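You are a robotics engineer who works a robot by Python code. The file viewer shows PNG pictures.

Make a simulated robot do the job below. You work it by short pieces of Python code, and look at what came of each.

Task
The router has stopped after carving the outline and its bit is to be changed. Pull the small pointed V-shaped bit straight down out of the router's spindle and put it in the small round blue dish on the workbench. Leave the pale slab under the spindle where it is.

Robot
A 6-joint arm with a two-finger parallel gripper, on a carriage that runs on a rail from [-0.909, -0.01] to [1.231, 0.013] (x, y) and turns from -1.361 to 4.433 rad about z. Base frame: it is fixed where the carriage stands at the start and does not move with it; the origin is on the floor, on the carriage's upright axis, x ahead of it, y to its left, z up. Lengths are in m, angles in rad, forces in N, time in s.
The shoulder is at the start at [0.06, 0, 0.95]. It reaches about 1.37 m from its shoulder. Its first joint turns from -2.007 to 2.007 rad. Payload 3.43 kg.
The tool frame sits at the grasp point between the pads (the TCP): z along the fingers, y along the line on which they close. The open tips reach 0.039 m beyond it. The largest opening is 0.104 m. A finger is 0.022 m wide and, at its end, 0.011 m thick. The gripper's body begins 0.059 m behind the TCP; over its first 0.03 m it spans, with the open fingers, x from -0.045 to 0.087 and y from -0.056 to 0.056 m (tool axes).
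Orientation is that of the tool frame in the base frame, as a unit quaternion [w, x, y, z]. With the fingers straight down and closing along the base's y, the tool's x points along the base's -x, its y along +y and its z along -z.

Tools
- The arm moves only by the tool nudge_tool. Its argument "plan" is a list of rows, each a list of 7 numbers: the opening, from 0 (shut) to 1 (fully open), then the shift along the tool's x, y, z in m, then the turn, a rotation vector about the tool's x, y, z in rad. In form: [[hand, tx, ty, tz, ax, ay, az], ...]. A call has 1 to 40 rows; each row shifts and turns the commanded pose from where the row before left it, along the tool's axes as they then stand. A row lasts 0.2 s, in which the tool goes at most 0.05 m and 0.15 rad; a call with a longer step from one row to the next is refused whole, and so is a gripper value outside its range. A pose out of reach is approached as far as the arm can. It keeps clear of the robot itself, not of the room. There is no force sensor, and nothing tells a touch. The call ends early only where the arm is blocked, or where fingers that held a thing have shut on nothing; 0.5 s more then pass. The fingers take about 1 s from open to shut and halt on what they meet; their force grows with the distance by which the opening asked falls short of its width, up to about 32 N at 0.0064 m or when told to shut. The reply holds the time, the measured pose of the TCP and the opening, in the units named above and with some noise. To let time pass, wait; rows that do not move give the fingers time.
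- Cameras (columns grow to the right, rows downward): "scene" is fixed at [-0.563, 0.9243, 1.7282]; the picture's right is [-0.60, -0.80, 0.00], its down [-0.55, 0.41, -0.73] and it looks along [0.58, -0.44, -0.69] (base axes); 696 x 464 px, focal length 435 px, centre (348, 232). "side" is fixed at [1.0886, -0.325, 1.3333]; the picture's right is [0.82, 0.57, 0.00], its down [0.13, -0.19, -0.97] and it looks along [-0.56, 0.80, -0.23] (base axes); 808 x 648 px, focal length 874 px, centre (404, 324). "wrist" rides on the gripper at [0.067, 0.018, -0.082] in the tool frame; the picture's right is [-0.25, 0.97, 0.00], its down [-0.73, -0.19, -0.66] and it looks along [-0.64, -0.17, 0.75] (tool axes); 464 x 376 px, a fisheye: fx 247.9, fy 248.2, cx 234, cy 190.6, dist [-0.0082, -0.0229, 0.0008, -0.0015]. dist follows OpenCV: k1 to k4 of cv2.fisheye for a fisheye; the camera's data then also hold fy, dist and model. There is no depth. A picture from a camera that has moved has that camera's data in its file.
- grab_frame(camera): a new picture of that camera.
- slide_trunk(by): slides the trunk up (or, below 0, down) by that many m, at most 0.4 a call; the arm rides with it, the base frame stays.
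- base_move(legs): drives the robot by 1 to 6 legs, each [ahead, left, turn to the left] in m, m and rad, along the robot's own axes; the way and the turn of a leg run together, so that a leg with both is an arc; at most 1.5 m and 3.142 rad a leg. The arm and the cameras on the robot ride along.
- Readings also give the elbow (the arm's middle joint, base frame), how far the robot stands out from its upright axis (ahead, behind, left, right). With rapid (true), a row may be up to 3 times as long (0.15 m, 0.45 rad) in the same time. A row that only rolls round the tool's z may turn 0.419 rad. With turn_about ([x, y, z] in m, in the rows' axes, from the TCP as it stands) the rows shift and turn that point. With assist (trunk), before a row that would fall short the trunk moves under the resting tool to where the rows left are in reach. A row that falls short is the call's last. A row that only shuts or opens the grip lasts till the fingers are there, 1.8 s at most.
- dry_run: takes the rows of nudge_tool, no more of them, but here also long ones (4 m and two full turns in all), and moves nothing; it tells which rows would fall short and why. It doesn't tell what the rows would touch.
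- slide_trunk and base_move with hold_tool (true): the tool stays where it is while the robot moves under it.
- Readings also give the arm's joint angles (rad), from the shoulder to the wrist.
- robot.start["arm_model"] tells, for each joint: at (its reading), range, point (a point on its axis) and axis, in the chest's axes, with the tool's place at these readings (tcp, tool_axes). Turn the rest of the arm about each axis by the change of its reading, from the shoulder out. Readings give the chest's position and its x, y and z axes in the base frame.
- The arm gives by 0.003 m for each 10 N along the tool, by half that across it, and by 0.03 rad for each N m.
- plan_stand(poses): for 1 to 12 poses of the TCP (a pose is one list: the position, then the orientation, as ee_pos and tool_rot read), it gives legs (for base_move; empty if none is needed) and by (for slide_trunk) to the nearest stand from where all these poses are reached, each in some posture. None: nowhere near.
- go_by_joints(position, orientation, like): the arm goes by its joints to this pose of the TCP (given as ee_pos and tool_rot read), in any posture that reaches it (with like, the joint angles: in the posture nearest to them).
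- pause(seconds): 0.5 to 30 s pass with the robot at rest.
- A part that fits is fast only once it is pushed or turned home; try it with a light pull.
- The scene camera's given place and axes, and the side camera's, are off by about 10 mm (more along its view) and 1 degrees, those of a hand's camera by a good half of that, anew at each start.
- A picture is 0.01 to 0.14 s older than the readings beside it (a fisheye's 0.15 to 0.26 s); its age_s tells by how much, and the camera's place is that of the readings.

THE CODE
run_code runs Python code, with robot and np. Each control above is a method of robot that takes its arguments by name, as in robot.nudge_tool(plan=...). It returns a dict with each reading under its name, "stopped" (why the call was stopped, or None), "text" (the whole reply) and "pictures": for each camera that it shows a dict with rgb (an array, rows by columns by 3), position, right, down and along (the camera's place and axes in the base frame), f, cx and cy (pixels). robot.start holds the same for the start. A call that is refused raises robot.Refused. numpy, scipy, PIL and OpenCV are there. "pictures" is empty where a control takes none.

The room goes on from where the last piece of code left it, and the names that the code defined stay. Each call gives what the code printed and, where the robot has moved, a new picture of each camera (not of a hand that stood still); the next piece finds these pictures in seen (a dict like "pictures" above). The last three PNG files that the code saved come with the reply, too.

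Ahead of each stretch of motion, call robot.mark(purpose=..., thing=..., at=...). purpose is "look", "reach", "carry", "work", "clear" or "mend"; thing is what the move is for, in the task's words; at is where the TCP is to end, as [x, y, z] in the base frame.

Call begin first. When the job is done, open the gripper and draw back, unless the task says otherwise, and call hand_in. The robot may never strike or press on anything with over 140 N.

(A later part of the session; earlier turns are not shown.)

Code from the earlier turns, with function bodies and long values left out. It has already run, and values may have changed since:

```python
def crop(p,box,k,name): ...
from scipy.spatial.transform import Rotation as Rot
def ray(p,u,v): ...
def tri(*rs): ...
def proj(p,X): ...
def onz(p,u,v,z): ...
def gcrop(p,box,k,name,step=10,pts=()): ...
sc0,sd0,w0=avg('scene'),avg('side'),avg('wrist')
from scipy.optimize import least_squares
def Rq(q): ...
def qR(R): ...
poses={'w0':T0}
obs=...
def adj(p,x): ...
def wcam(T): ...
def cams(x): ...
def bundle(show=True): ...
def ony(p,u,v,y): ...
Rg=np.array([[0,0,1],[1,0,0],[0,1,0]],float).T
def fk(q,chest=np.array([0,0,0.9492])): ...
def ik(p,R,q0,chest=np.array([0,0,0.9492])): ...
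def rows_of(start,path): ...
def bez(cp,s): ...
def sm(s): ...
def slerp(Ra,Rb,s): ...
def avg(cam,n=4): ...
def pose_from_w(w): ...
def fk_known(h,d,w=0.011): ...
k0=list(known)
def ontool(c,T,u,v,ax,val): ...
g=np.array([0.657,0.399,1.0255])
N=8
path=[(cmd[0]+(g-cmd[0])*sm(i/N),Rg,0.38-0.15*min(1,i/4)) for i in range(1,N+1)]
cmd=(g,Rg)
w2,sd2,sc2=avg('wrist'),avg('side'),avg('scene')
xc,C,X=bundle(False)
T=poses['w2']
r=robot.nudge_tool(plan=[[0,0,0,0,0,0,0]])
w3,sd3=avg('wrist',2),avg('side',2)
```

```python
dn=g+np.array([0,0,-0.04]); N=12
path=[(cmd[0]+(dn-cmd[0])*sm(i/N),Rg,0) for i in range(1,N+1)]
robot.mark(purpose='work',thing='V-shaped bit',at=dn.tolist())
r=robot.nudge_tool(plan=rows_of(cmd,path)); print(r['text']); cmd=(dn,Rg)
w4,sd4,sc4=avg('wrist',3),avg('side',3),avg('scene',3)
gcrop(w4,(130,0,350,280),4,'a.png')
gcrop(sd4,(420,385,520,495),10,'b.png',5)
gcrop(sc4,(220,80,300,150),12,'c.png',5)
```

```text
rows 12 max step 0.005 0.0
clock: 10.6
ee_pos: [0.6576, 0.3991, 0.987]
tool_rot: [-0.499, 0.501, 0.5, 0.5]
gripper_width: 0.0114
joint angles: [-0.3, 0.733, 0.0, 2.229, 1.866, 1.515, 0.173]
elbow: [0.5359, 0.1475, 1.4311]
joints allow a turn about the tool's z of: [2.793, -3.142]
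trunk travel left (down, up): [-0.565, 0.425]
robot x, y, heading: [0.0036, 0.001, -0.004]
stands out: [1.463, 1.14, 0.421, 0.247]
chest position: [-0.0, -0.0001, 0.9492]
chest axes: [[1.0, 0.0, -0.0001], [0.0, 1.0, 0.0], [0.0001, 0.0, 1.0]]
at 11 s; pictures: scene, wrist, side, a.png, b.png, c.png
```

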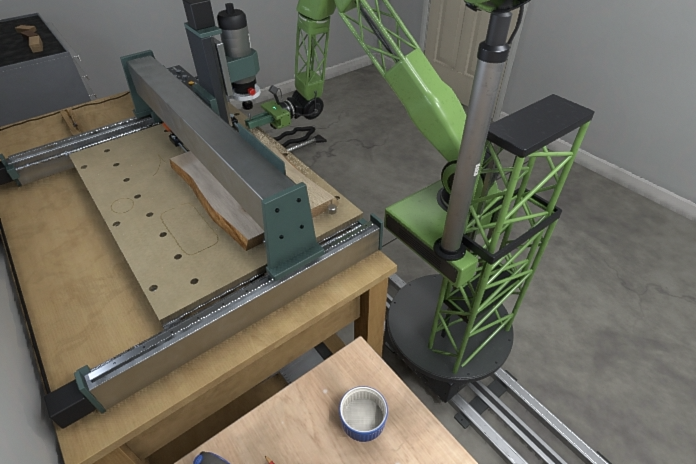

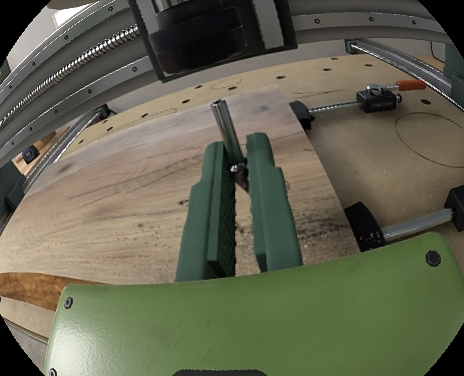

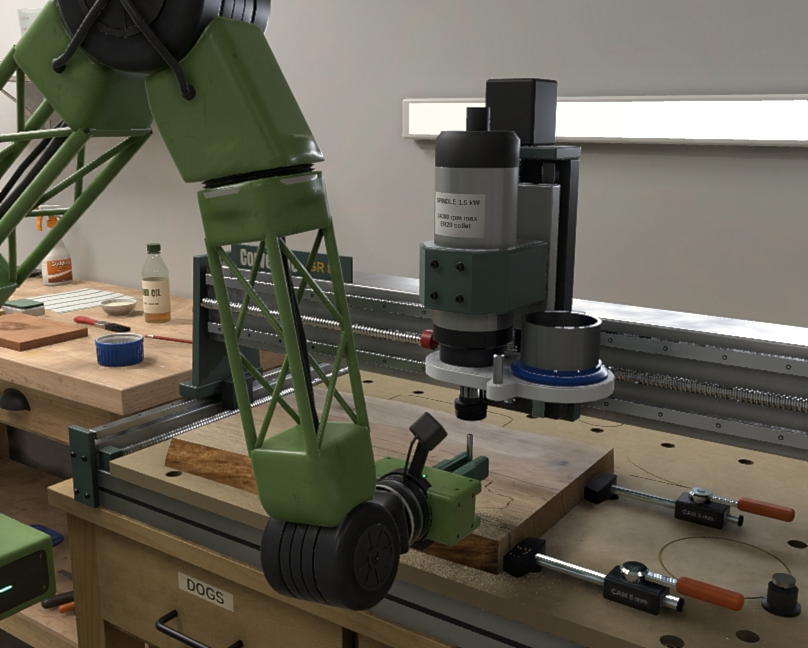

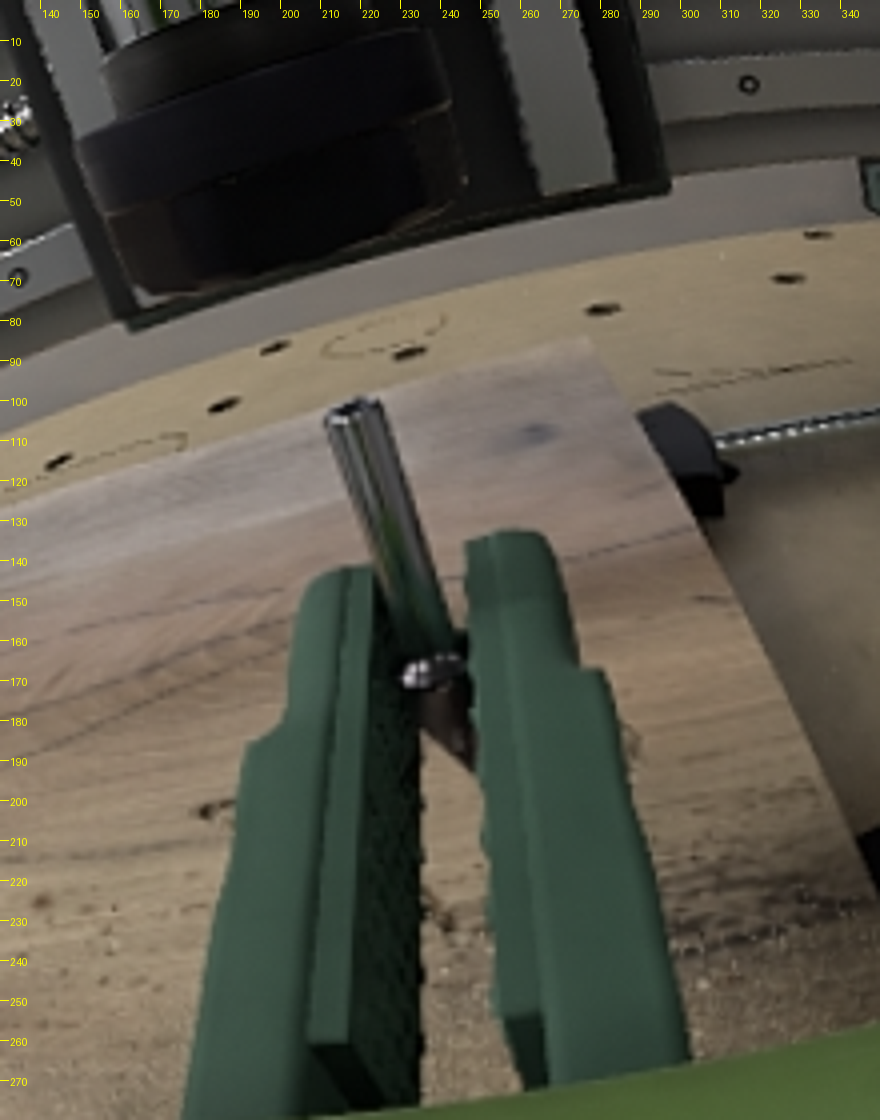

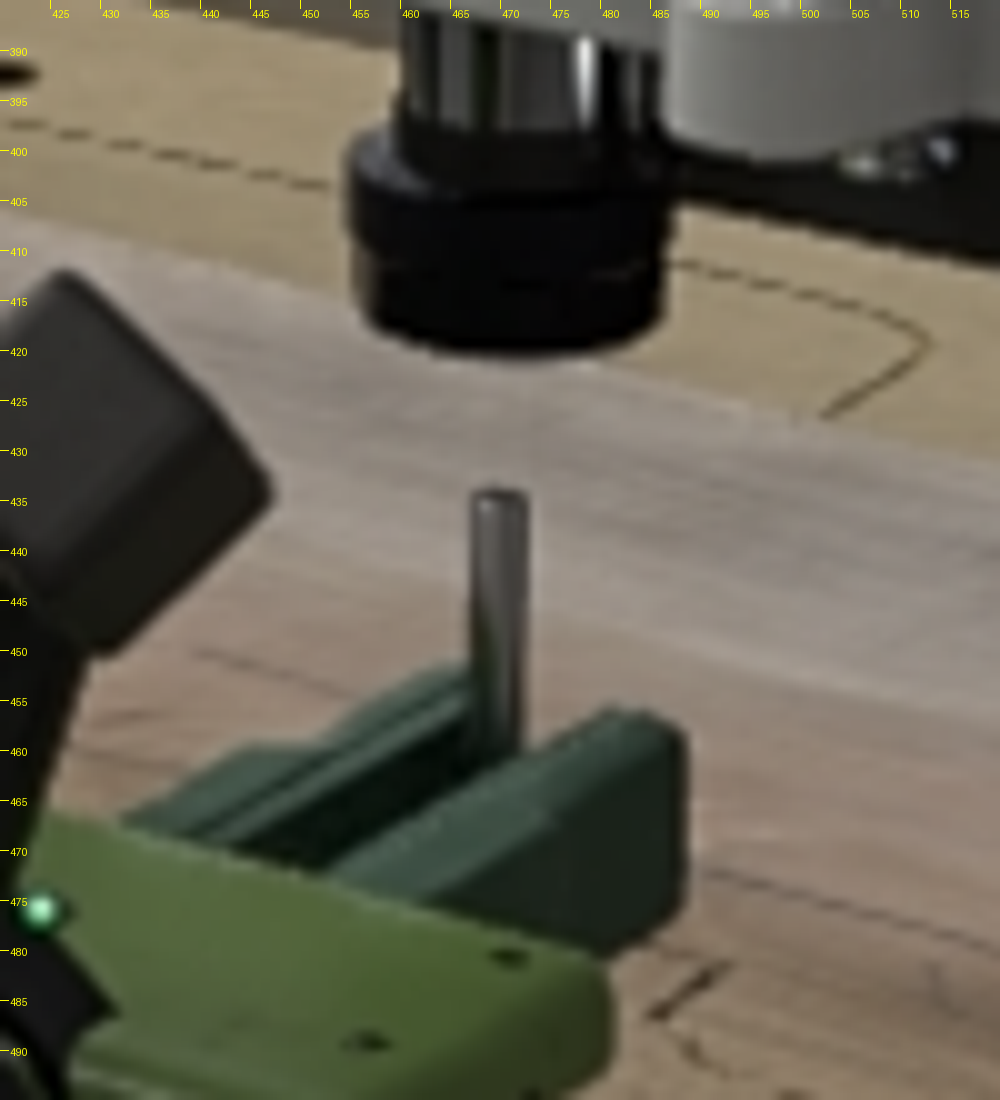

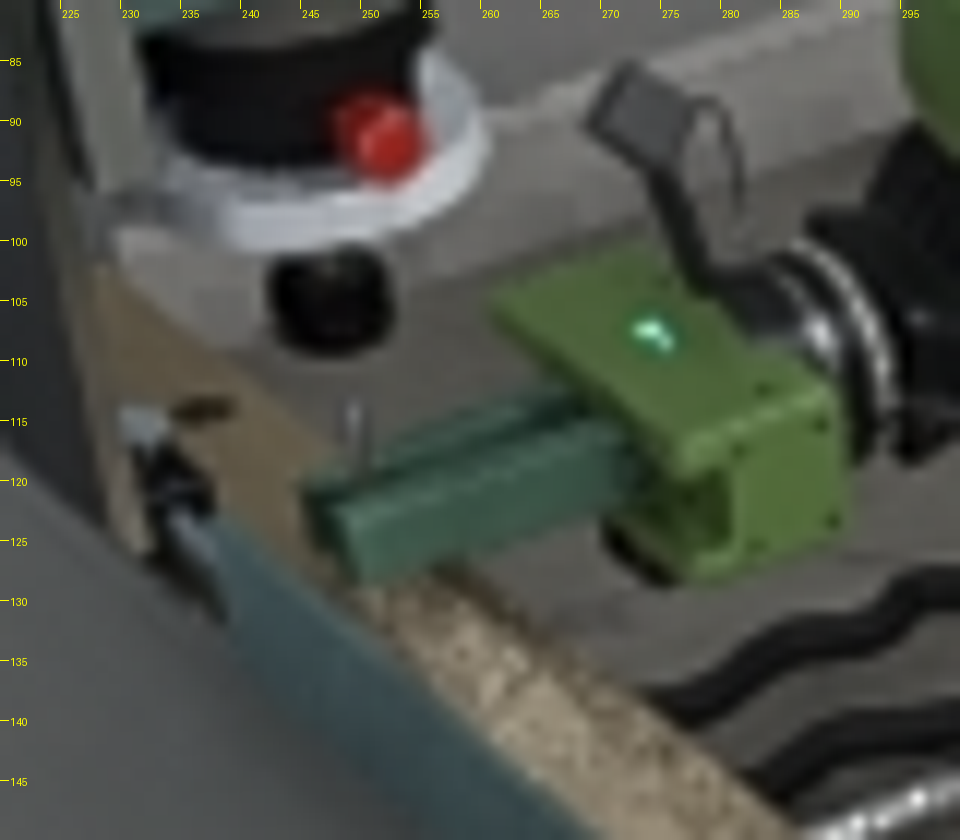

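```python
Rd=Rq([0,0,1,0])
out=np.array([0.60,0.275,1.055]); N=11; Ro=slerp(Rg,Rd,0.22)
path=[(bez([dn,(0.657,0.31,0.9855),(0.657,0.275,1.03),out],sm(i/N)),slerp(Rg,Ro,sm((i/N-0.3)/0.7)),0) for i in range(1,N+1)]
rows=rows_of(cmd,path); d=robot.dry_run(plan=rows)['text']; print(d)
assert 'every row' in d
robot.mark(purpose='carry',thing='V-shaped bit',at=out.tolist())
r=robot.nudge_tool(plan=rows); print(r['text']); cmd=(out,Ro)
assert r['stopped'] is None and r['gripper_width']>0.009
robot.mark(purpose='carry',thing='V-shaped bit',at=[0.0,0.269,1.055])
r=robot.base_move(legs=[[-0.6,-0.0064,0]]); print(r['text'])
```

```text
rows 11 max step 0.0235 0.089
every row is in reach
clock: 13.3
ee_pos: [0.6009, 0.2769, 1.0546]
tool_rot: [-0.421, 0.42, 0.685, 0.422]
gripper_width: 0.0114
joint angles: [-0.129, 0.517, 0.0, 2.246, 1.361, 1.337, 0.152]
elbow: [0.437, 0.0487, 1.5256]
joints allow a turn about the tool's z of: [2.793, -3.142]
trunk travel left (down, up): [-0.565, 0.425]
robot x, y, heading: [0.0036, 0.001, -0.004]
stands out: [1.463, 1.14, 0.354, 0.247]
chest position: [-0.0002, -0.0001, 0.9492]
chest axes: [[1.0, 0.0, 0.0002], [0.0, 1.0, 0.0], [-0.0002, 0.0, 1.0]]
clock: 16.9
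ee_pos: [-0.0148, 0.2715, 1.0534]
tool_rot: [-0.423, 0.418, 0.685, 0.42]
gripper_width: 0.0114
joint angles: [-0.129, 0.517, 0.0, 2.248, 1.361, 1.339, 0.152]
elbow: [-0.1745, 0.0463, 1.5263]
trunk travel left (down, up): [-0.565, 0.425]
robot x, y, heading: [-0.6108, -0.0047, 0.002]
stands out: [2.076, 0.525, 0.354, 0.247]
chest position: [-0.6148, -0.0061, 0.9503]
chest axes: [[1.0, 0.0038, -0.0001], [-0.0038, 1.0, 0.0], [0.0001, 0.0, 1.0]]
at 17 s; pictures: scene, wrist, side
```

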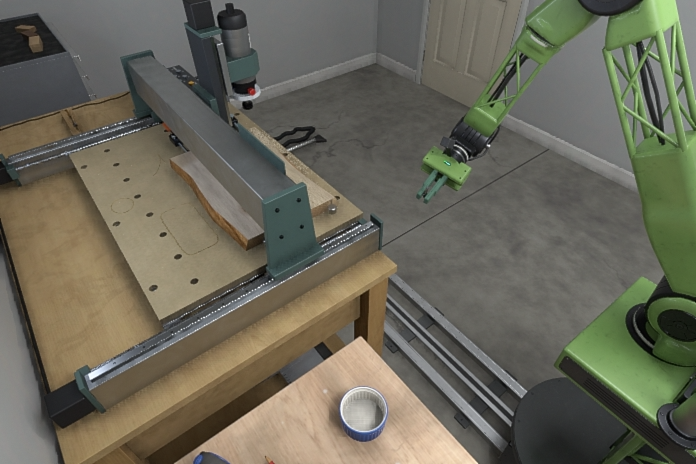

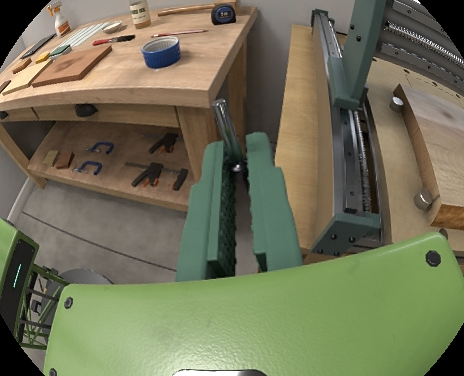

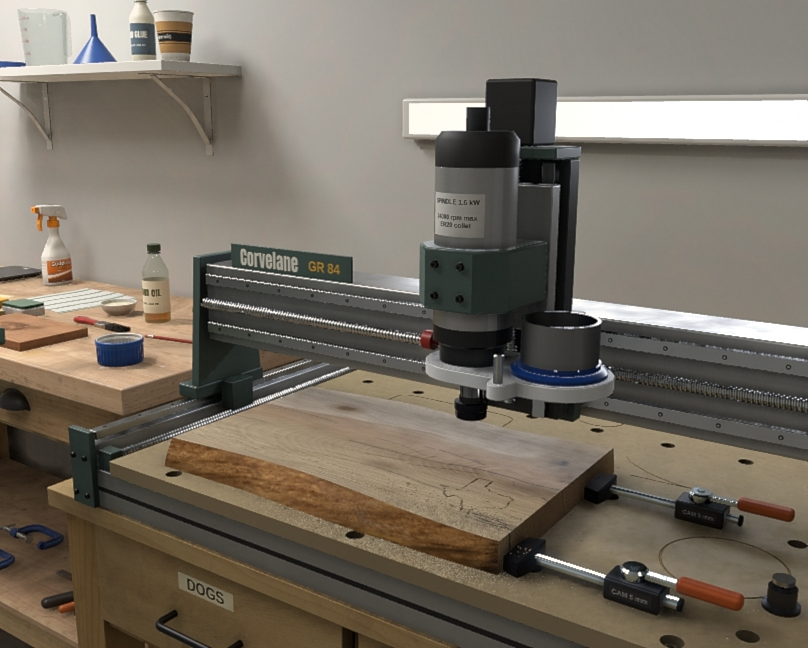

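```python
w5=avg('wrist',3)
gcrop(w5,(110,10,250,120),9,'a.png')
gcrop(sc0,(325,375,405,450),12,'b.png',5)
```

```text
at 17 s; pictures: a.png, b.png
```

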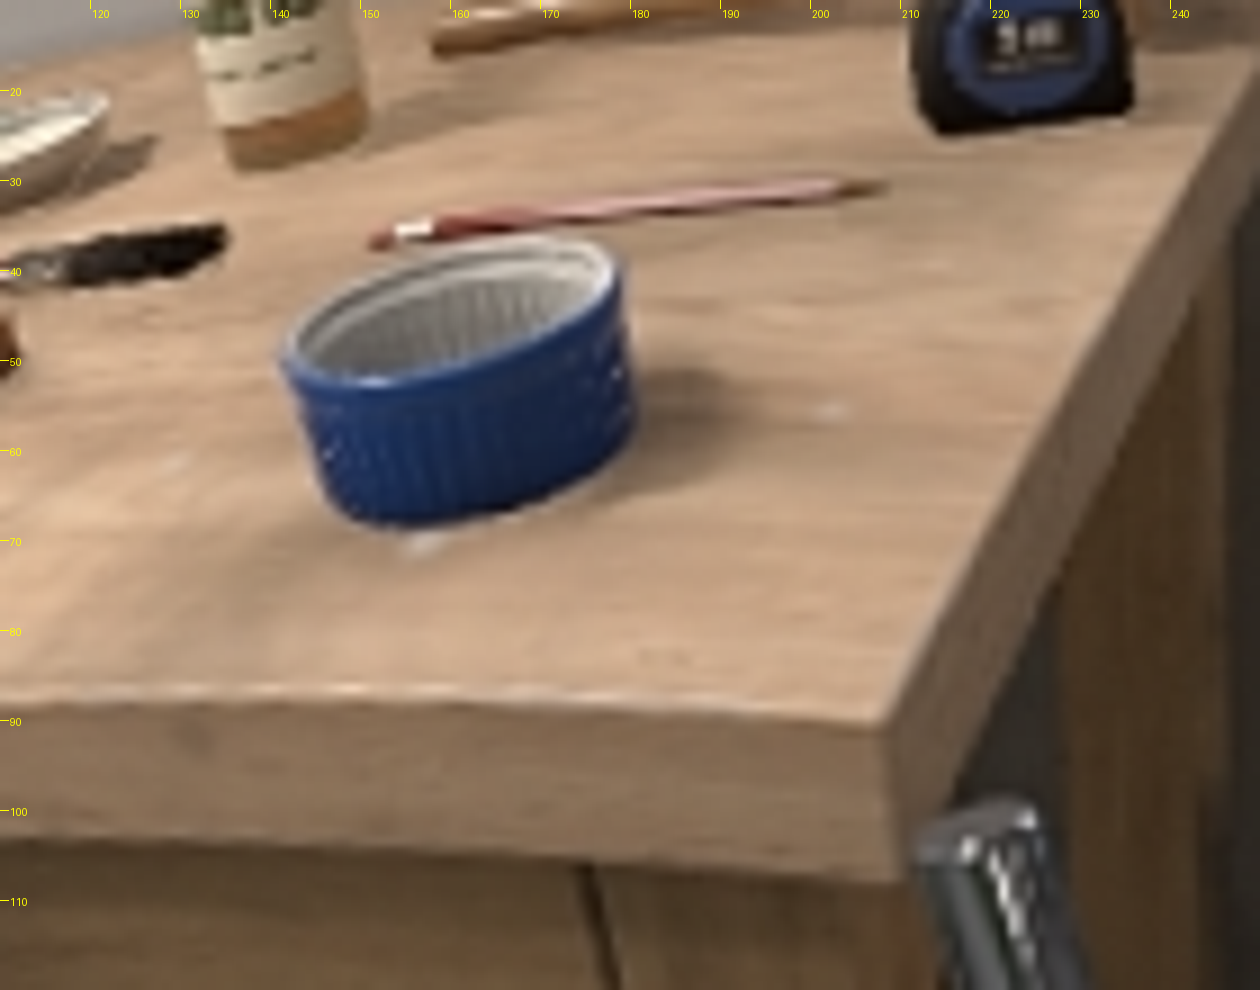

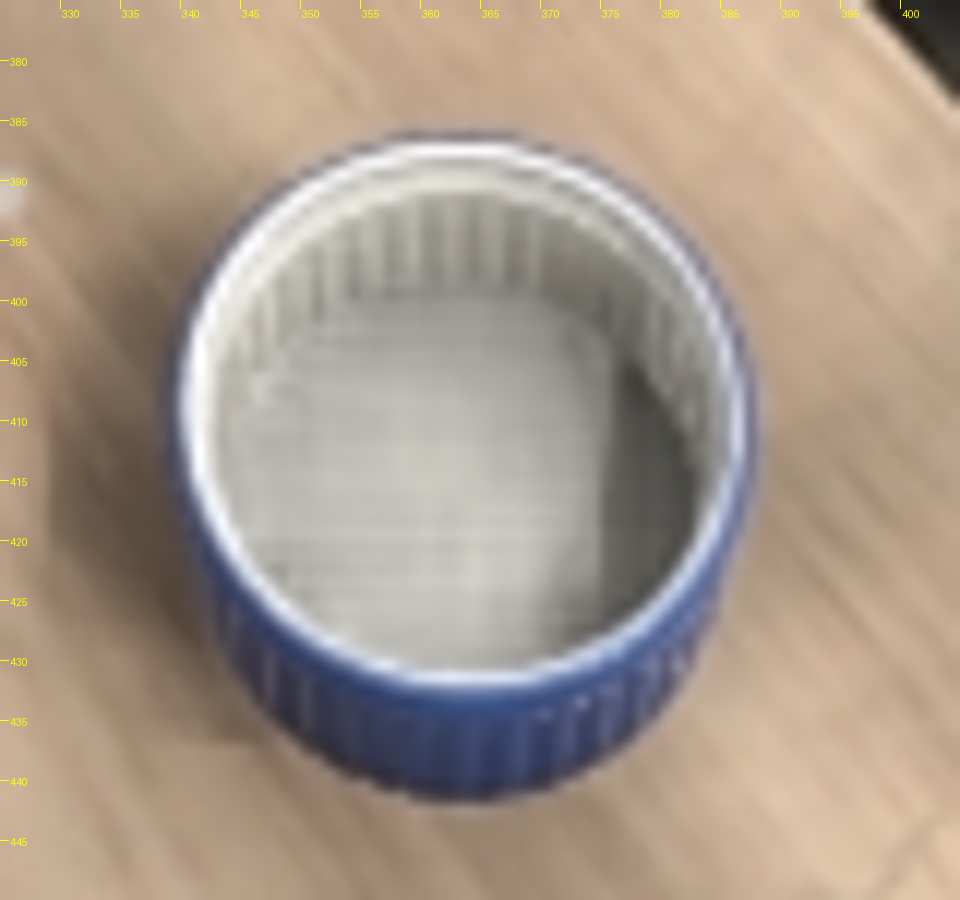

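```python
poses['w5']=pose_from_w(w5)
obs['dish']['w5']=(160.3,44.5); obs['dish']['sc']=(363.6,409.5); obs['bench']['w5']=(208,90); obs['spot']['w5']=(202,55.5)
xc,C,X=bundle(False)
for n in('dish','bench','spot'): print(n,X[n].round(4),[(v,(proj(C[v],X[n])-uv).round(1).tolist()) for v,uv in obs[n].items()])
print(poses['w5'][0],r['ee_pos'])
ch=np.array(r['chest position']); Rc=np.array(r['chest axes']).T
cur=(ch+Rc@(out-np.array([0,0,0.9492])),Rot.from_matrix(Rc@Ro).as_matrix()); print(cur[0],Rot.from_matrix(cur[1].T@Rq(r['tool_rot'])).as_rotvec())
cmd=cur
above=np.array([X['dish'][0]+0.009,X['dish'][1],0.975]); N=24
path=[(bez([cmd[0],(-0.12,0.43,1.07),(above[0],above[1],1.08),above],sm(i/N)),slerp(cmd[1],Rd,sm(i/N/0.85)),0) for i in range(1,N+1)]
rows=rows_of(cmd,path); q=np.array(r['joint angles'])
for p,R,h in path[1::2]:
    q=ik(p,R,q,ch); pts=fk(q,ch)[2]; print(p.round(3),q.round(2),'elbow',pts[3].round(2),'wrist',pts[5].round(2))
print(robot.dry_run(plan=rows)['text'])
```

```text
dish [-0.2942  0.6945  0.9226] [('sd', [-0.2, 0.4]), ('sc', [-0.4, -0.1]), ('w5', [-0.4, -0.4])]
bench [-0.1442  0.5809  0.8762] [('sd', [-0.1, -0.2]), ('sc', [0.2, -0.2]), ('w5', [0.1, -0.4])]
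spot [-0.2034  0.7193  0.8769] [('sd', [-0.1, 0.4]), ('sc', [-0.2, 0.2]), ('w5', [0.0, 0.2])]
[-0.01386036  0.27239429  1.05385697] [-0.0148, 0.2715, 1.0534]
[-0.01583442  0.27118     1.05604   ] [ 0.00222412  0.00334685 -0.00077671]
rows 24 max step 0.0401 0.12
[-0.022  0.281  1.057] [-0.15  0.5   0.    2.25  1.35  1.31  0.15] elbow [-0.19  0.05  1.53] wrist [0.03 0.08 1.13]
[-0.04   0.308  1.059] [-0.22  0.47  0.    2.24  1.31  1.23  0.15] elbow [-0.21  0.07  1.54] wrist [0.02 0.12 1.14]
[-0.068  0.352  1.062] [-0.33  0.43  0.    2.23  1.25  1.12  0.17] elbow [-0.24  0.1   1.56] wrist [-0.    0.18  1.17]
[-0.105  0.41   1.064] [-0.48  0.39 -0.    2.2   1.16  0.98  0.23] elbow [-0.28  0.13  1.57] wrist [-0.03  0.26  1.2 ]
[-0.147  0.476  1.064] [-0.65  0.37  0.    2.14  1.01  0.83  0.38] elbow [-0.32  0.17  1.58] wrist [-0.08  0.36  1.23]
[-0.19   0.542  1.06 ] [-0.83  0.38  0.    2.07  0.76  0.73  0.6 ] elbow [-0.35  0.22  1.57] wrist [-0.13  0.46  1.25]
[-0.227  0.602  1.051] [-0.99  0.42 -0.    1.98  0.47  0.7   0.85] elbow [-0.38  0.26  1.56] wrist [-0.19  0.55  1.25]
[-0.256  0.648  1.035] [-1.1   0.47 -0.    1.9   0.23  0.72  1.04] elbow [-0.39  0.31  1.55] wrist [-0.23  0.62  1.25]
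[-0.274  0.677  1.016] [-1.17  0.51  0.    1.86  0.07  0.75  1.15] elbow [-0.41  0.34  1.53] wrist [-0.27  0.67  1.23]
[-0.283  0.69   0.996] [-1.2   0.55 -0.    1.84  0.    0.75  1.2 ] elbow [-0.41  0.37  1.51] wrist [-0.28  0.69  1.21]
[-0.285  0.694  0.981] [-1.2   0.57 -0.    1.85 -0.    0.73  1.2 ] elbow [-0.41  0.38  1.51] wrist [-0.29  0.69  1.2 ]
[-0.285  0.694  0.975] [-1.2   0.57 -0.    1.85 -0.    0.72  1.2 ] elbow [-0.41  0.38  1.51] wrist [-0.29  0.69  1.19]
would fall short: row 7, 8, 9, 10, 11, 12, 13, 14, 15, 16, 17, 18, 19, 20, 21, 22, 23 (row 7: the arm would meet the robot's body; short by 0.011 m and 0.035 rad; another posture of the arm reaches the last pose; with assist the robot looks for a place from which the rows are in reach)
at 17 s; pictures: scene, wrist, side
```

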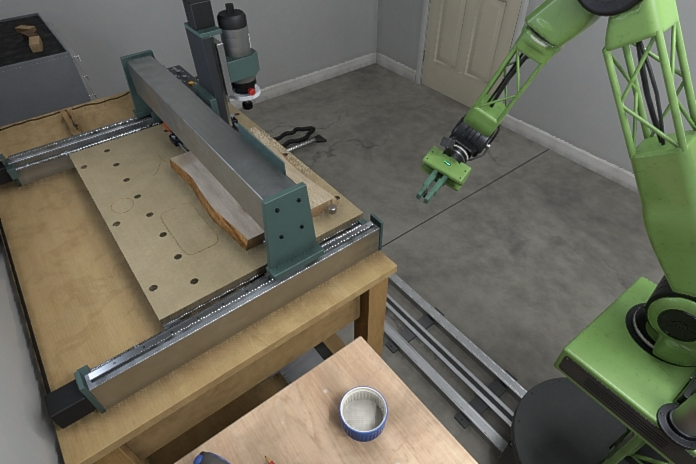

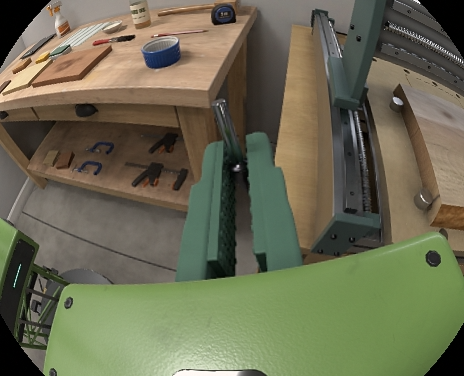

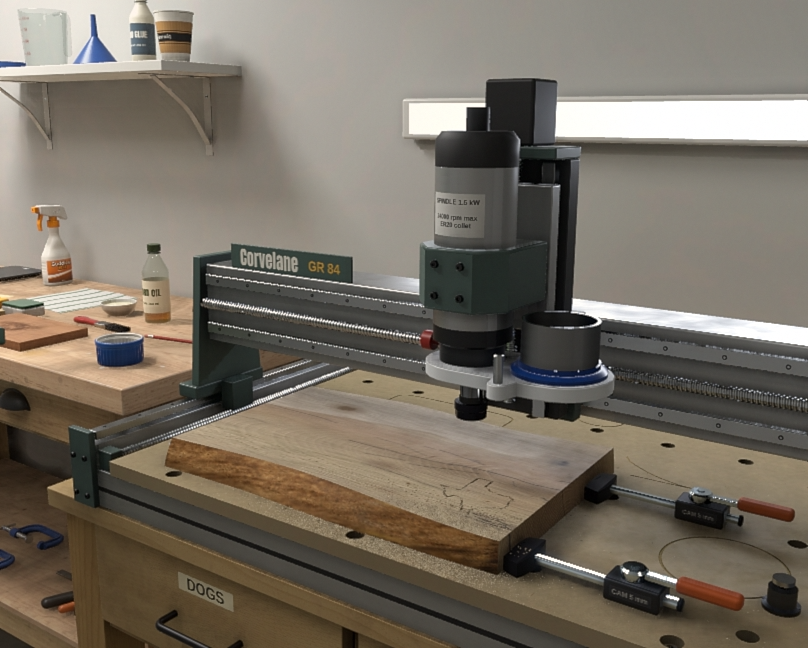

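```python
def trial(cps,Rend,N=24,frac=0.85,show=False):
    path=[(bez([cmd[0]]+cps,sm(i/N)),slerp(cmd[1],Rend,sm(i/N/frac)),0) for i in range(1,N+1)]
    rows=rows_of(cmd,path); q=np.array(r['joint angles']); L=[]
    for p,R,h in path:
        q=ik(p,R,q,ch); L.append(q[:2].round(2).tolist())
        if show: pts=fk(q,ch)[2]; print(p.round(3),q.round(2),'elbow',pts[3].round(2),'wrist',pts[5].round(2))
    print(L); print(robot.dry_run(plan=rows)['text']); return rows
a2=np.array([above[0],above[1],0.97])
trial([(-0.08,0.45,1.01),(-0.22,0.68,1.01),a2],Rd)
trial([(-0.04,0.48,1.0),(-0.18,0.69,1.0),a2],Rd)
trial([(-0.0,0.50,0.99),(-0.15,0.72,0.99),a2],Rd)
print(robot.plan_stand(poses=[a2.tolist()+qR(Rd),[a2[0],a2[1],0.905]+qR(Rd),[a2[0],a2[1],1.03]+qR(Rd)])['text'])
```

```text
rows 24 max step 0.0377 0.12
[[-0.14, 0.51], [-0.15, 0.51], [-0.18, 0.5], [-0.22, 0.5], [-0.27, 0.49], [-0.33, 0.48], [-0.39, 0.47], [-0.47, 0.46], [-0.55, 0.46], [-0.63, 0.46], [-0.71, 0.46], [-0.79, 0.47], [-0.87, 0.48], [-0.94, 0.49], [-1.0, 0.51], [-1.05, 0.52], [-1.1, 0.54], [-1.13, 0.55], [-1.16, 0.56], [-1.18, 0.57], [-1.19, 0.57], [-1.2, 0.58], [-1.2, 0.58], [-1.2, 0.58]]
would fall short: row 7, 8, 9, 10, 11, 12, 13, 14, 15, 16, 17, 18, 19, 20, 21, 22, 23 (row 7: the arm would meet the robot's body; short by 0.009 m and 0.035 rad; another posture of the arm reaches the last pose; with assist the robot looks for a place from which the rows are in reach)
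rows 24 max step 0.037 0.12
[[-0.14, 0.51], [-0.16, 0.51], [-0.19, 0.51], [-0.23, 0.51], [-0.28, 0.5], [-0.33, 0.5], [-0.4, 0.5], [-0.47, 0.5], [-0.54, 0.49], [-0.62, 0.5], [-0.7, 0.5], [-0.78, 0.51], [-0.85, 0.52], [-0.92, 0.53], [-0.98, 0.54], [-1.03, 0.55], [-1.08, 0.56], [-1.12, 0.57], [-1.15, 0.57], [-1.17, 0.58], [-1.19, 0.58], [-1.2, 0.58], [-1.2, 0.58], [-1.2, 0.58]]
would fall short: row 7, 8, 9, 10, 11, 12, 13, 14, 15, 16, 17, 18, 19, 20, 21, 22, 23 (row 7: the arm would meet the robot's body; short by 0.014 m and 0.035 rad; another posture of the arm reaches the last pose; with assist the robot looks for a place from which the rows are in reach)
rows 24 max step 0.0379 0.12
[[-0.14, 0.51], [-0.16, 0.51], [-0.19, 0.52], [-0.23, 0.52], [-0.28, 0.52], [-0.34, 0.52], [-0.4, 0.52], [-0.47, 0.53], [-0.55, 0.53], [-0.62, 0.53], [-0.7, 0.54], [-0.77, 0.55], [-0.84, 0.55], [-0.91, 0.56], [-0.97, 0.57], [-1.02, 0.58], [-1.07, 0.58], [-1.11, 0.59], [-1.14, 0.59], [-1.17, 0.59], [-1.18, 0.58], [-1.19, 0.58], [-1.2, 0.58], [-1.2, 0.58]]
would fall short: row 7, 8, 9, 10, 11, 12, 13, 14, 15, 16, 17, 18, 19, 20, 21, 22, 23 (row 7: the arm would meet the robot's body; short by 0.016 m and 0.052 rad; another posture of the arm reaches the last pose; with assist the robot looks for a place from which the rows are in reach)
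legs: []
by: 0.0
at 17 s; pictures: scene, wrist, side
```

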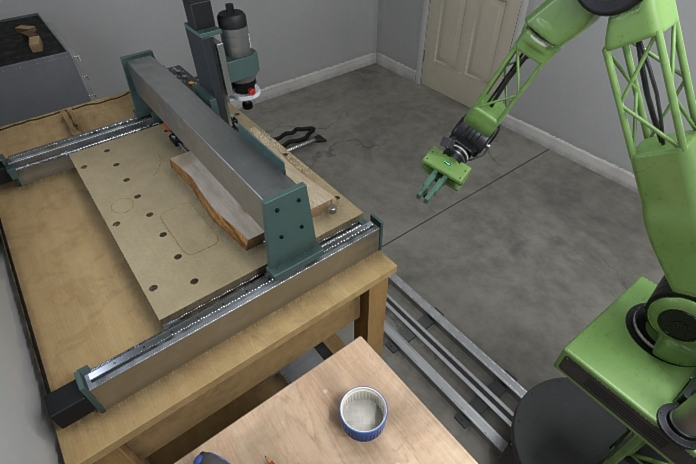

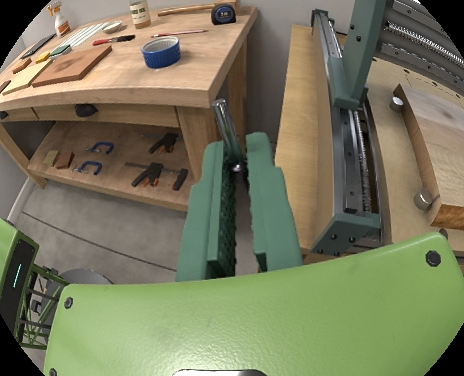

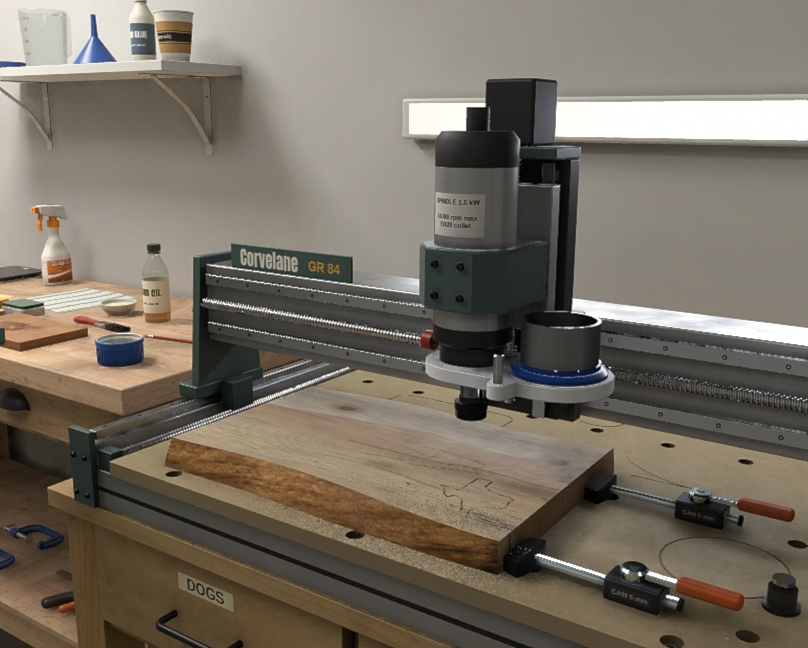

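```python
th=0.85
e=ch+Rot.from_rotvec([0,0,th]).apply(cmd[0]-ch)
robot.mark(purpose='carry',thing='V-shaped bit',at=e.round(3).tolist())
r=robot.base_move(legs=[[0,0,th]]); print(r['text'])
ch=np.array(r['chest position']); Rc=np.array(r['chest axes']).T
cmd=(ch+Rc@(out-np.array([0,0,0.9492])),Rot.from_matrix(Rc@Ro).as_matrix()); print(cmd[0],Rot.from_matrix(cmd[1].T@Rq(r['tool_rot'])).as_rotvec())
Re=Rot.from_rotvec([0,0,0.45]).as_matrix()@Rd
above=np.r_[X['dish'][:2],0.97]-0.009*Re[:,0]; N=17
path=[(bez([cmd[0],cmd[0]*0.5+above*0.5+[0,0,0.04],above+[0,0,0.06],above],sm(i/N)),slerp(cmd[1],Re,sm(i/N/0.92)),0) for i in range(1,N+1)]
rows=rows_of(cmd,path); print(above,robot.dry_run(plan=rows+[[0,0,0,0.07,0,0,0],[0,0,0,-0.15,0,0,0]])['text'])
```

```text
clock: 19.6
ee_pos: [-0.4214, 0.6271, 1.0543]
tool_rot: [-0.558, 0.102, 0.796, 0.211]
gripper_width: 0.0114
joint angles: [-0.129, 0.517, 0.0, 2.248, 1.361, 1.337, 0.152]
elbow: [-0.3613, 0.3536, 1.5281]
trunk travel left (down, up): [-0.565, 0.425]
robot x, y, heading: [-0.6149, -0.0075, 0.841]
stands out: [1.493, 0.453, 0.479, 1.628]
chest position: [-0.6147, -0.0061, 0.9503]
chest axes: [[0.6638, 0.7479, 0.0], [-0.7479, 0.6638, 0.0], [0.0, 0.0, 1.0]]
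[-0.4220925  0.625185   1.0561   ] [ 0.00178135  0.00398091 -0.00071954]
rows 17 max step 0.0178 0.137
[-0.28611278  0.6984097   0.97      ] every row is in reach
at 20 s; pictures: scene, wrist, side
```

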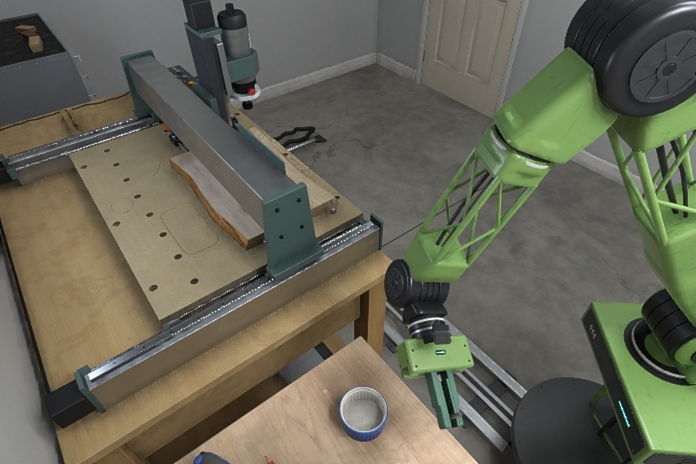

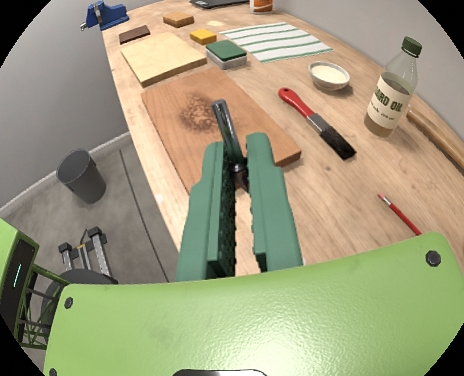

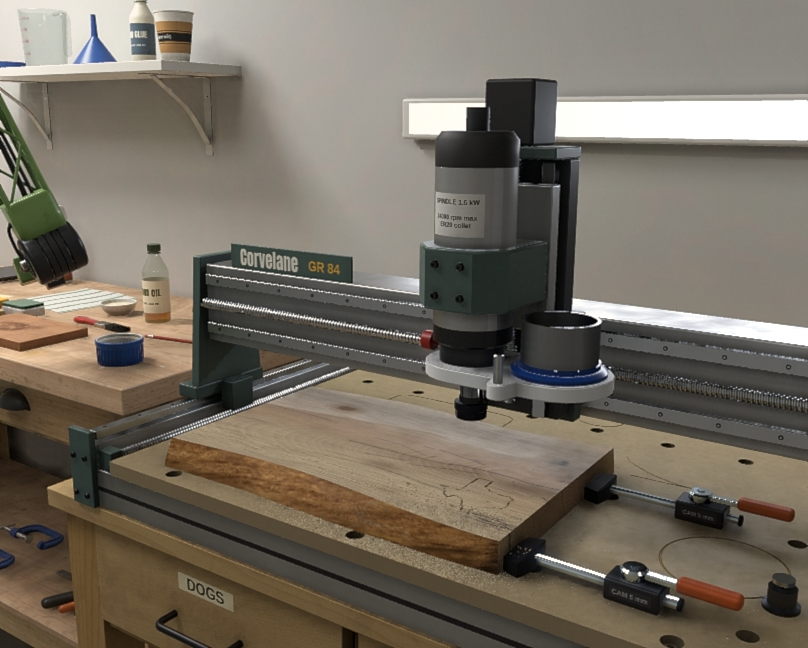

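```python
robot.mark(purpose='carry',thing='V-shaped bit',at=above.round(4).tolist())
r=robot.nudge_tool(plan=rows); print(r['text']); cmd=(above,Re)
w6,sd6,sc6=avg('wrist',3),avg('side',3),avg('scene',3)
gcrop(w6,(120,40,360,280),5,'a.png')
gcrop(sd6,(70,260,180,380),9,'b.png',5)
gcrop(sc6,(300,330,430,460),8,'c.png')
```

```text
clock: 23.3
ee_pos: [-0.2869, 0.7015, 0.9695]
tool_rot: [-0.002, -0.221, 0.975, -0.001]
gripper_width: 0.0114
joint angles: [-0.314, 0.548, 0.0, 1.92, 0.002, 0.675, 0.71]
elbow: [-0.4146, 0.405, 1.5142]
joints allow a turn about the tool's z of: [2.269, -3.665]
trunk travel left (down, up): [-0.565, 0.425]
robot x, y, heading: [-0.6149, -0.0075, 0.841]
stands out: [1.493, 0.452, 0.479, 1.629]
chest position: [-0.6147, -0.006, 0.9503]
chest axes: [[0.6635, 0.7482, -0.0001], [-0.7482, 0.6635, -0.0001], [0.0, 0.0001, 1.0]]
at 23 s; pictures: scene, wrist, side, a.png, b.png, c.png
```

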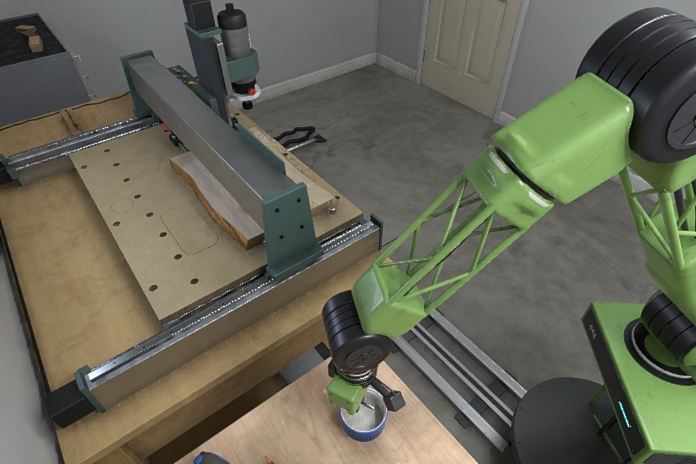

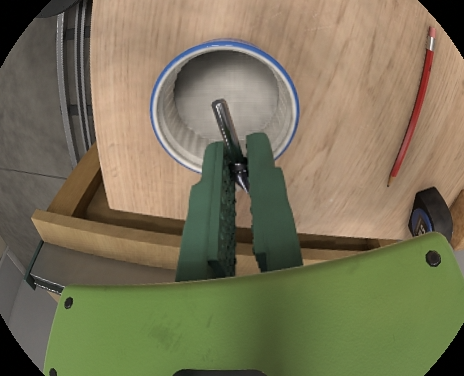

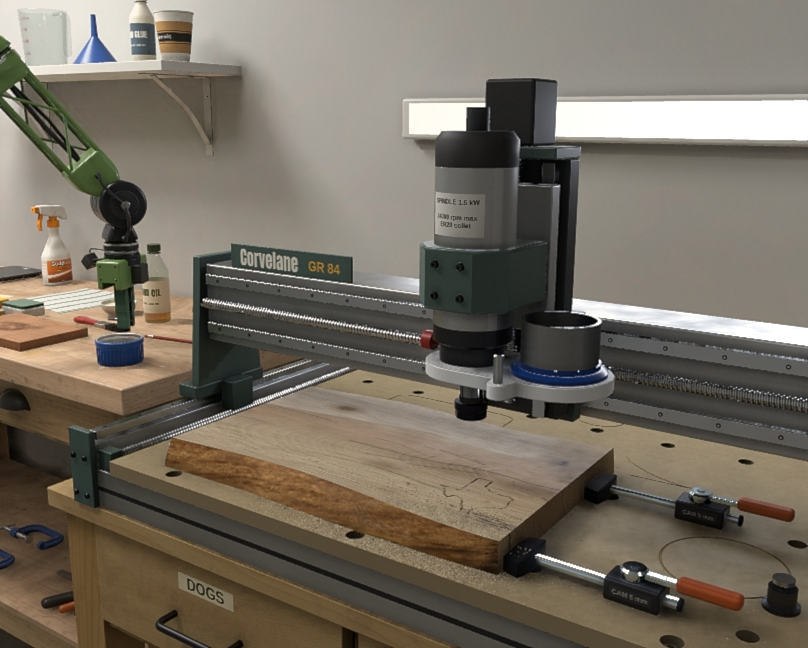

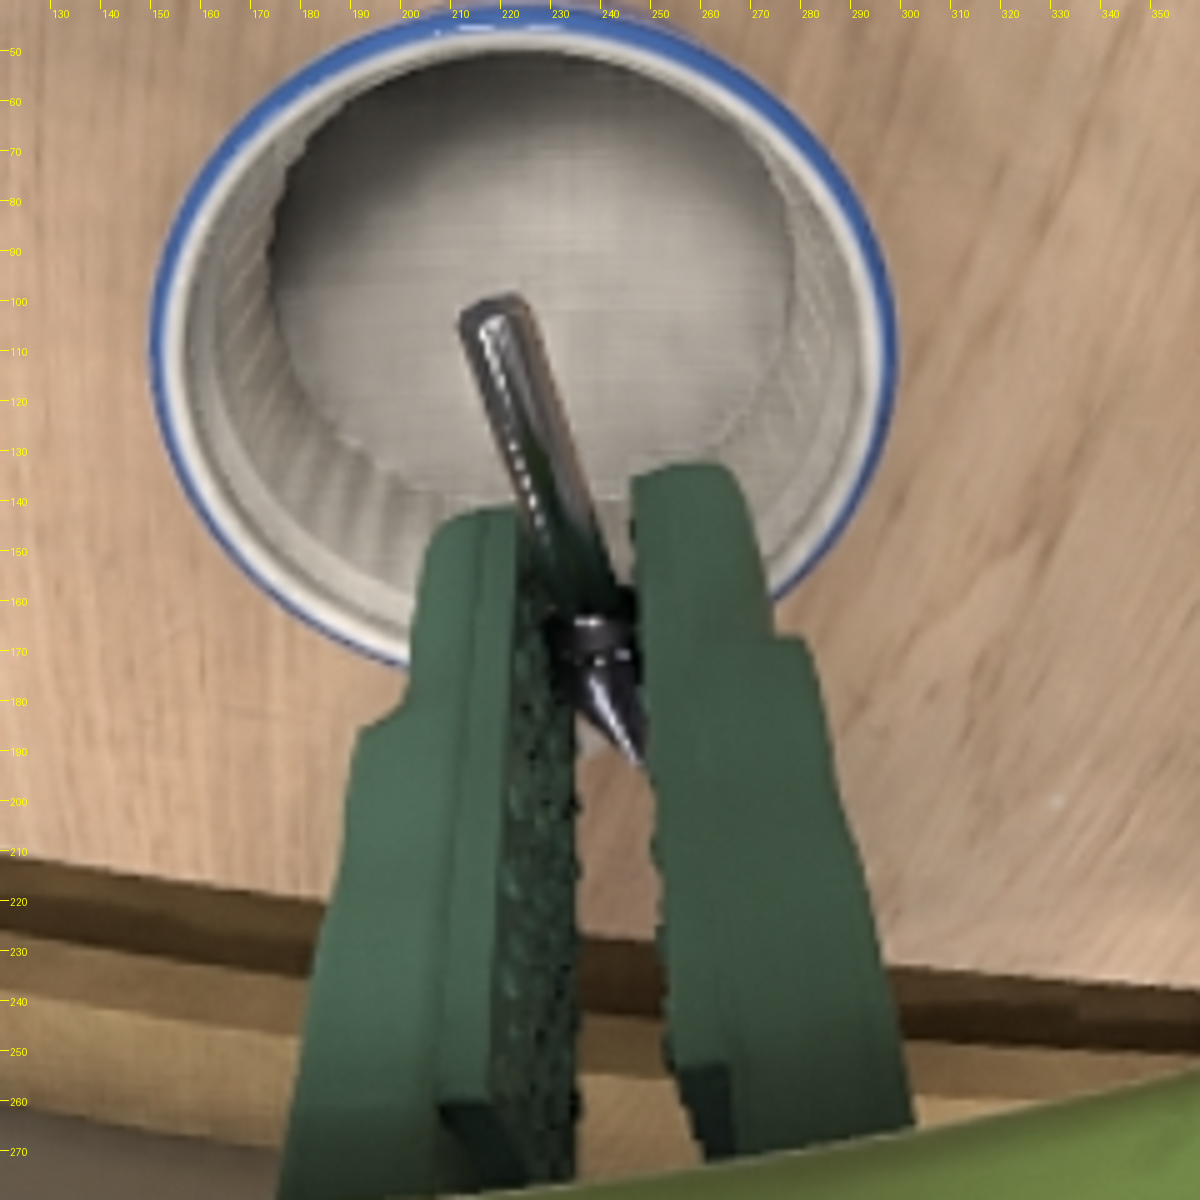

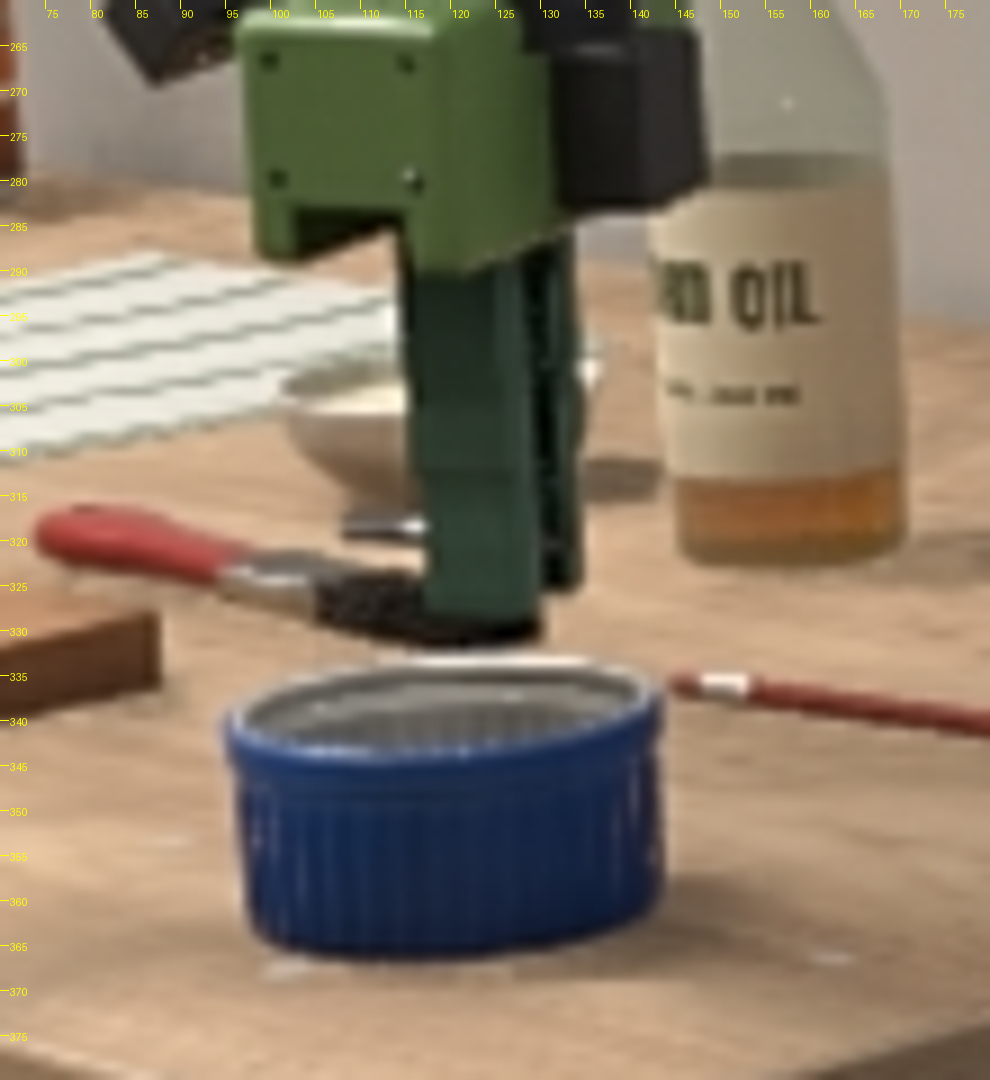

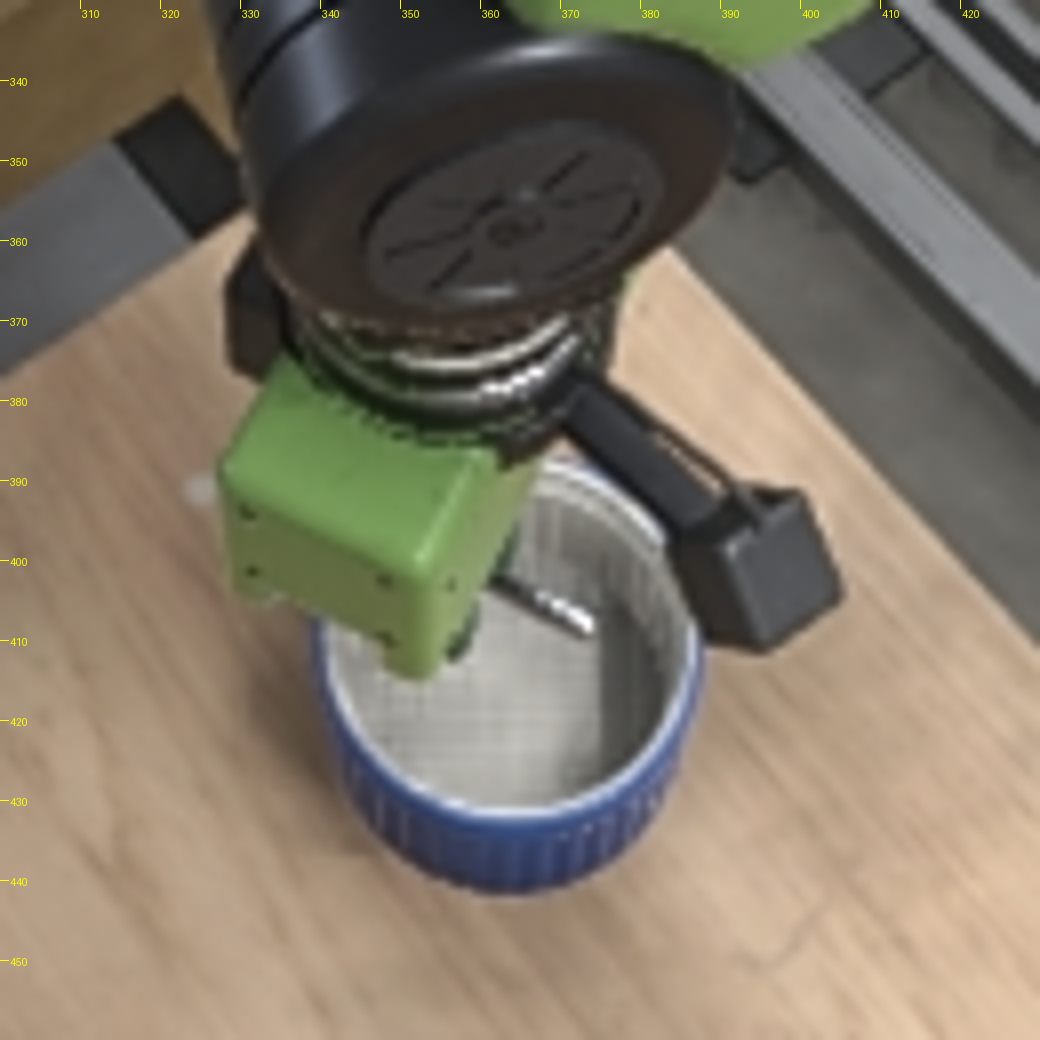

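```python
poses['w6']=pose_from_w(w6); obs['spot']['w6']=(331.3,200); obs['bench']['w6']=(109,208)
print(proj(adj(wcam(poses['w6']),xc[12:18]),X['spot']),proj(adj(wcam(poses['w6']),xc[12:18]),X['bench']))
del obs['spot']['w6']
xc,C,X=bundle(False); T=poses['w6']
for n in('dish','bench','spot'): print(n,X[n].round(4),[(v,(proj(C[v],X[n])-uv).round(1).tolist()) for v,uv in obs[n].items()])
rim=[('w6',(149.7,110)),('w6',(299.8,110)),('w6',(160,74)),('w6',(288,74)),('w6',(170,157.5)),('w6',(200,174)),('w6',(280,156)),('w6',(156,138)),('w6',(293.5,137)),
('sc',(338.8,409)),('sc',(388.4,410)),('sc',(363,385.7)),('sc',(346,392.3)),('sc',(380.5,392.6))]
def fr(x): return [ (np.linalg.norm(onz(C[v],*uv,x[2])[:2]-x[:2])-x[3]) for v,uv in rim]
def onzz(p,u,v,z):
    o,d=ray(p,u,v); return o+d*(z-o[2])/d[2]
f=lambda L:(lambda x:[(np.linalg.norm(onzz(C[v],*uv,x[2])[:2]-x[:2])-x[3]) for v,uv in L])
o=least_squares(f(rim),[-0.294,0.695,0.92,0.044]); print('rim',o.x.round(4),np.round(o.fun,4)); rc=o.x
for z in(0.918,0.921,0.924):
    for v in('w6','sc'):
        o2=least_squares(lambda x:f([a for a in rim if a[0]==v])([x[0],x[1],z,x[2]]),[-0.294,0.695,0.044]); print(z,v,o2.x.round(4))
fl=[('w6',a) for a in((173.5,92),(176,112),(186,127),(200,136),(245,139),(262,130),(273,117),(278.5,95),(274,73),(178,73))]
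o=least_squares(lambda x:f(fl)([rc[0],rc[1],x[0],x[1]]),[0.88,0.038]); print('floor',o.x.round(4),np.round(o.fun,4))
fl2=fl+[('sc',a) for a in((363,399.5),(355,400.5),(349,404),(372,400.5),(378,405))]
o=least_squares(f(fl2),[rc[0],rc[1],0.88,0.038]); print('floor2',o.x.round(4),np.round(o.fun,4))
print('dish centre in tool',T[1].T@(rc[:3]-T[0]),T[0])
print('tips',ontool(C['w6'],T,222.7,141,0,0.0105),ontool(C['w6'],T,246.2,135,0,0.0105))
print('shank end',ontool(C['w6'],T,218,102,2,0.010))
print('side tip',proj(C['sd'],T[0]+T[1]@[0,-0.017,0.023]))
```

```text
[240.90714474 189.21362483] [112.72015006 210.7403934 ]
dish [-0.2943  0.6897  0.9231] [('sd', [-0.1, 0.4]), ('sc', [-0.4, -0.1]), ('w5', [-0.6, -0.3])]
bench [-0.1447  0.5763  0.8766] [('sd', [-0.4, -0.3]), ('sc', [0.5, -0.0]), ('w5', [-0.4, 0.3]), ('w6', [0.6, 1.0])]
spot [-0.2037  0.7147  0.8774] [('sd', [-0.0, 0.4]), ('sc', [-0.2, 0.1]), ('w5', [-0.1, 0.3])]
rim [-0.2943  0.689   0.9217  0.0462] [-0.0006  0.0002  0.      0.0003  0.0003 -0.0002 -0.0002 -0.0003 -0.0001
 -0.0004 -0.0001  0.0003  0.0004  0.0003]
0.918 w6 [-0.2927  0.6893  0.0474]
0.918 sc [-0.2926  0.6875  0.0462]
0.921 w6 [-0.2941  0.6892  0.0464]
0.921 sc [-0.2936  0.6884  0.0461]
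0.924 w6 [-0.2955  0.689   0.0454]
0.924 sc [-0.2946  0.6892  0.0459]
floor [0.8842 0.0393] [-0.0007  0.0003  0.0005 -0.0004 -0.0003  0.0002  0.0003 -0.0001  0.0004
 -0.0002]
floor2 [-0.2957  0.6893  0.887   0.0386] [-0.0002  0.0009  0.0011  0.0002 -0.0001  0.0003  0.0002 -0.0004  0.
  0.0001 -0.002  -0.0005  0.0005  0.0001 -0.0001]
dish centre in tool [ 0.0118631  -0.00662728  0.04779919] [-0.28641704  0.70029941  0.96942995]
tips [ 0.0105 -0.0065  0.0221] [0.0105 0.006  0.0227]
shank end [ 0.0361 -0.0006  0.01  ]
side tip [121.3620068  328.56281428]
at 23 s; pictures: none, as the robot has not moved
```

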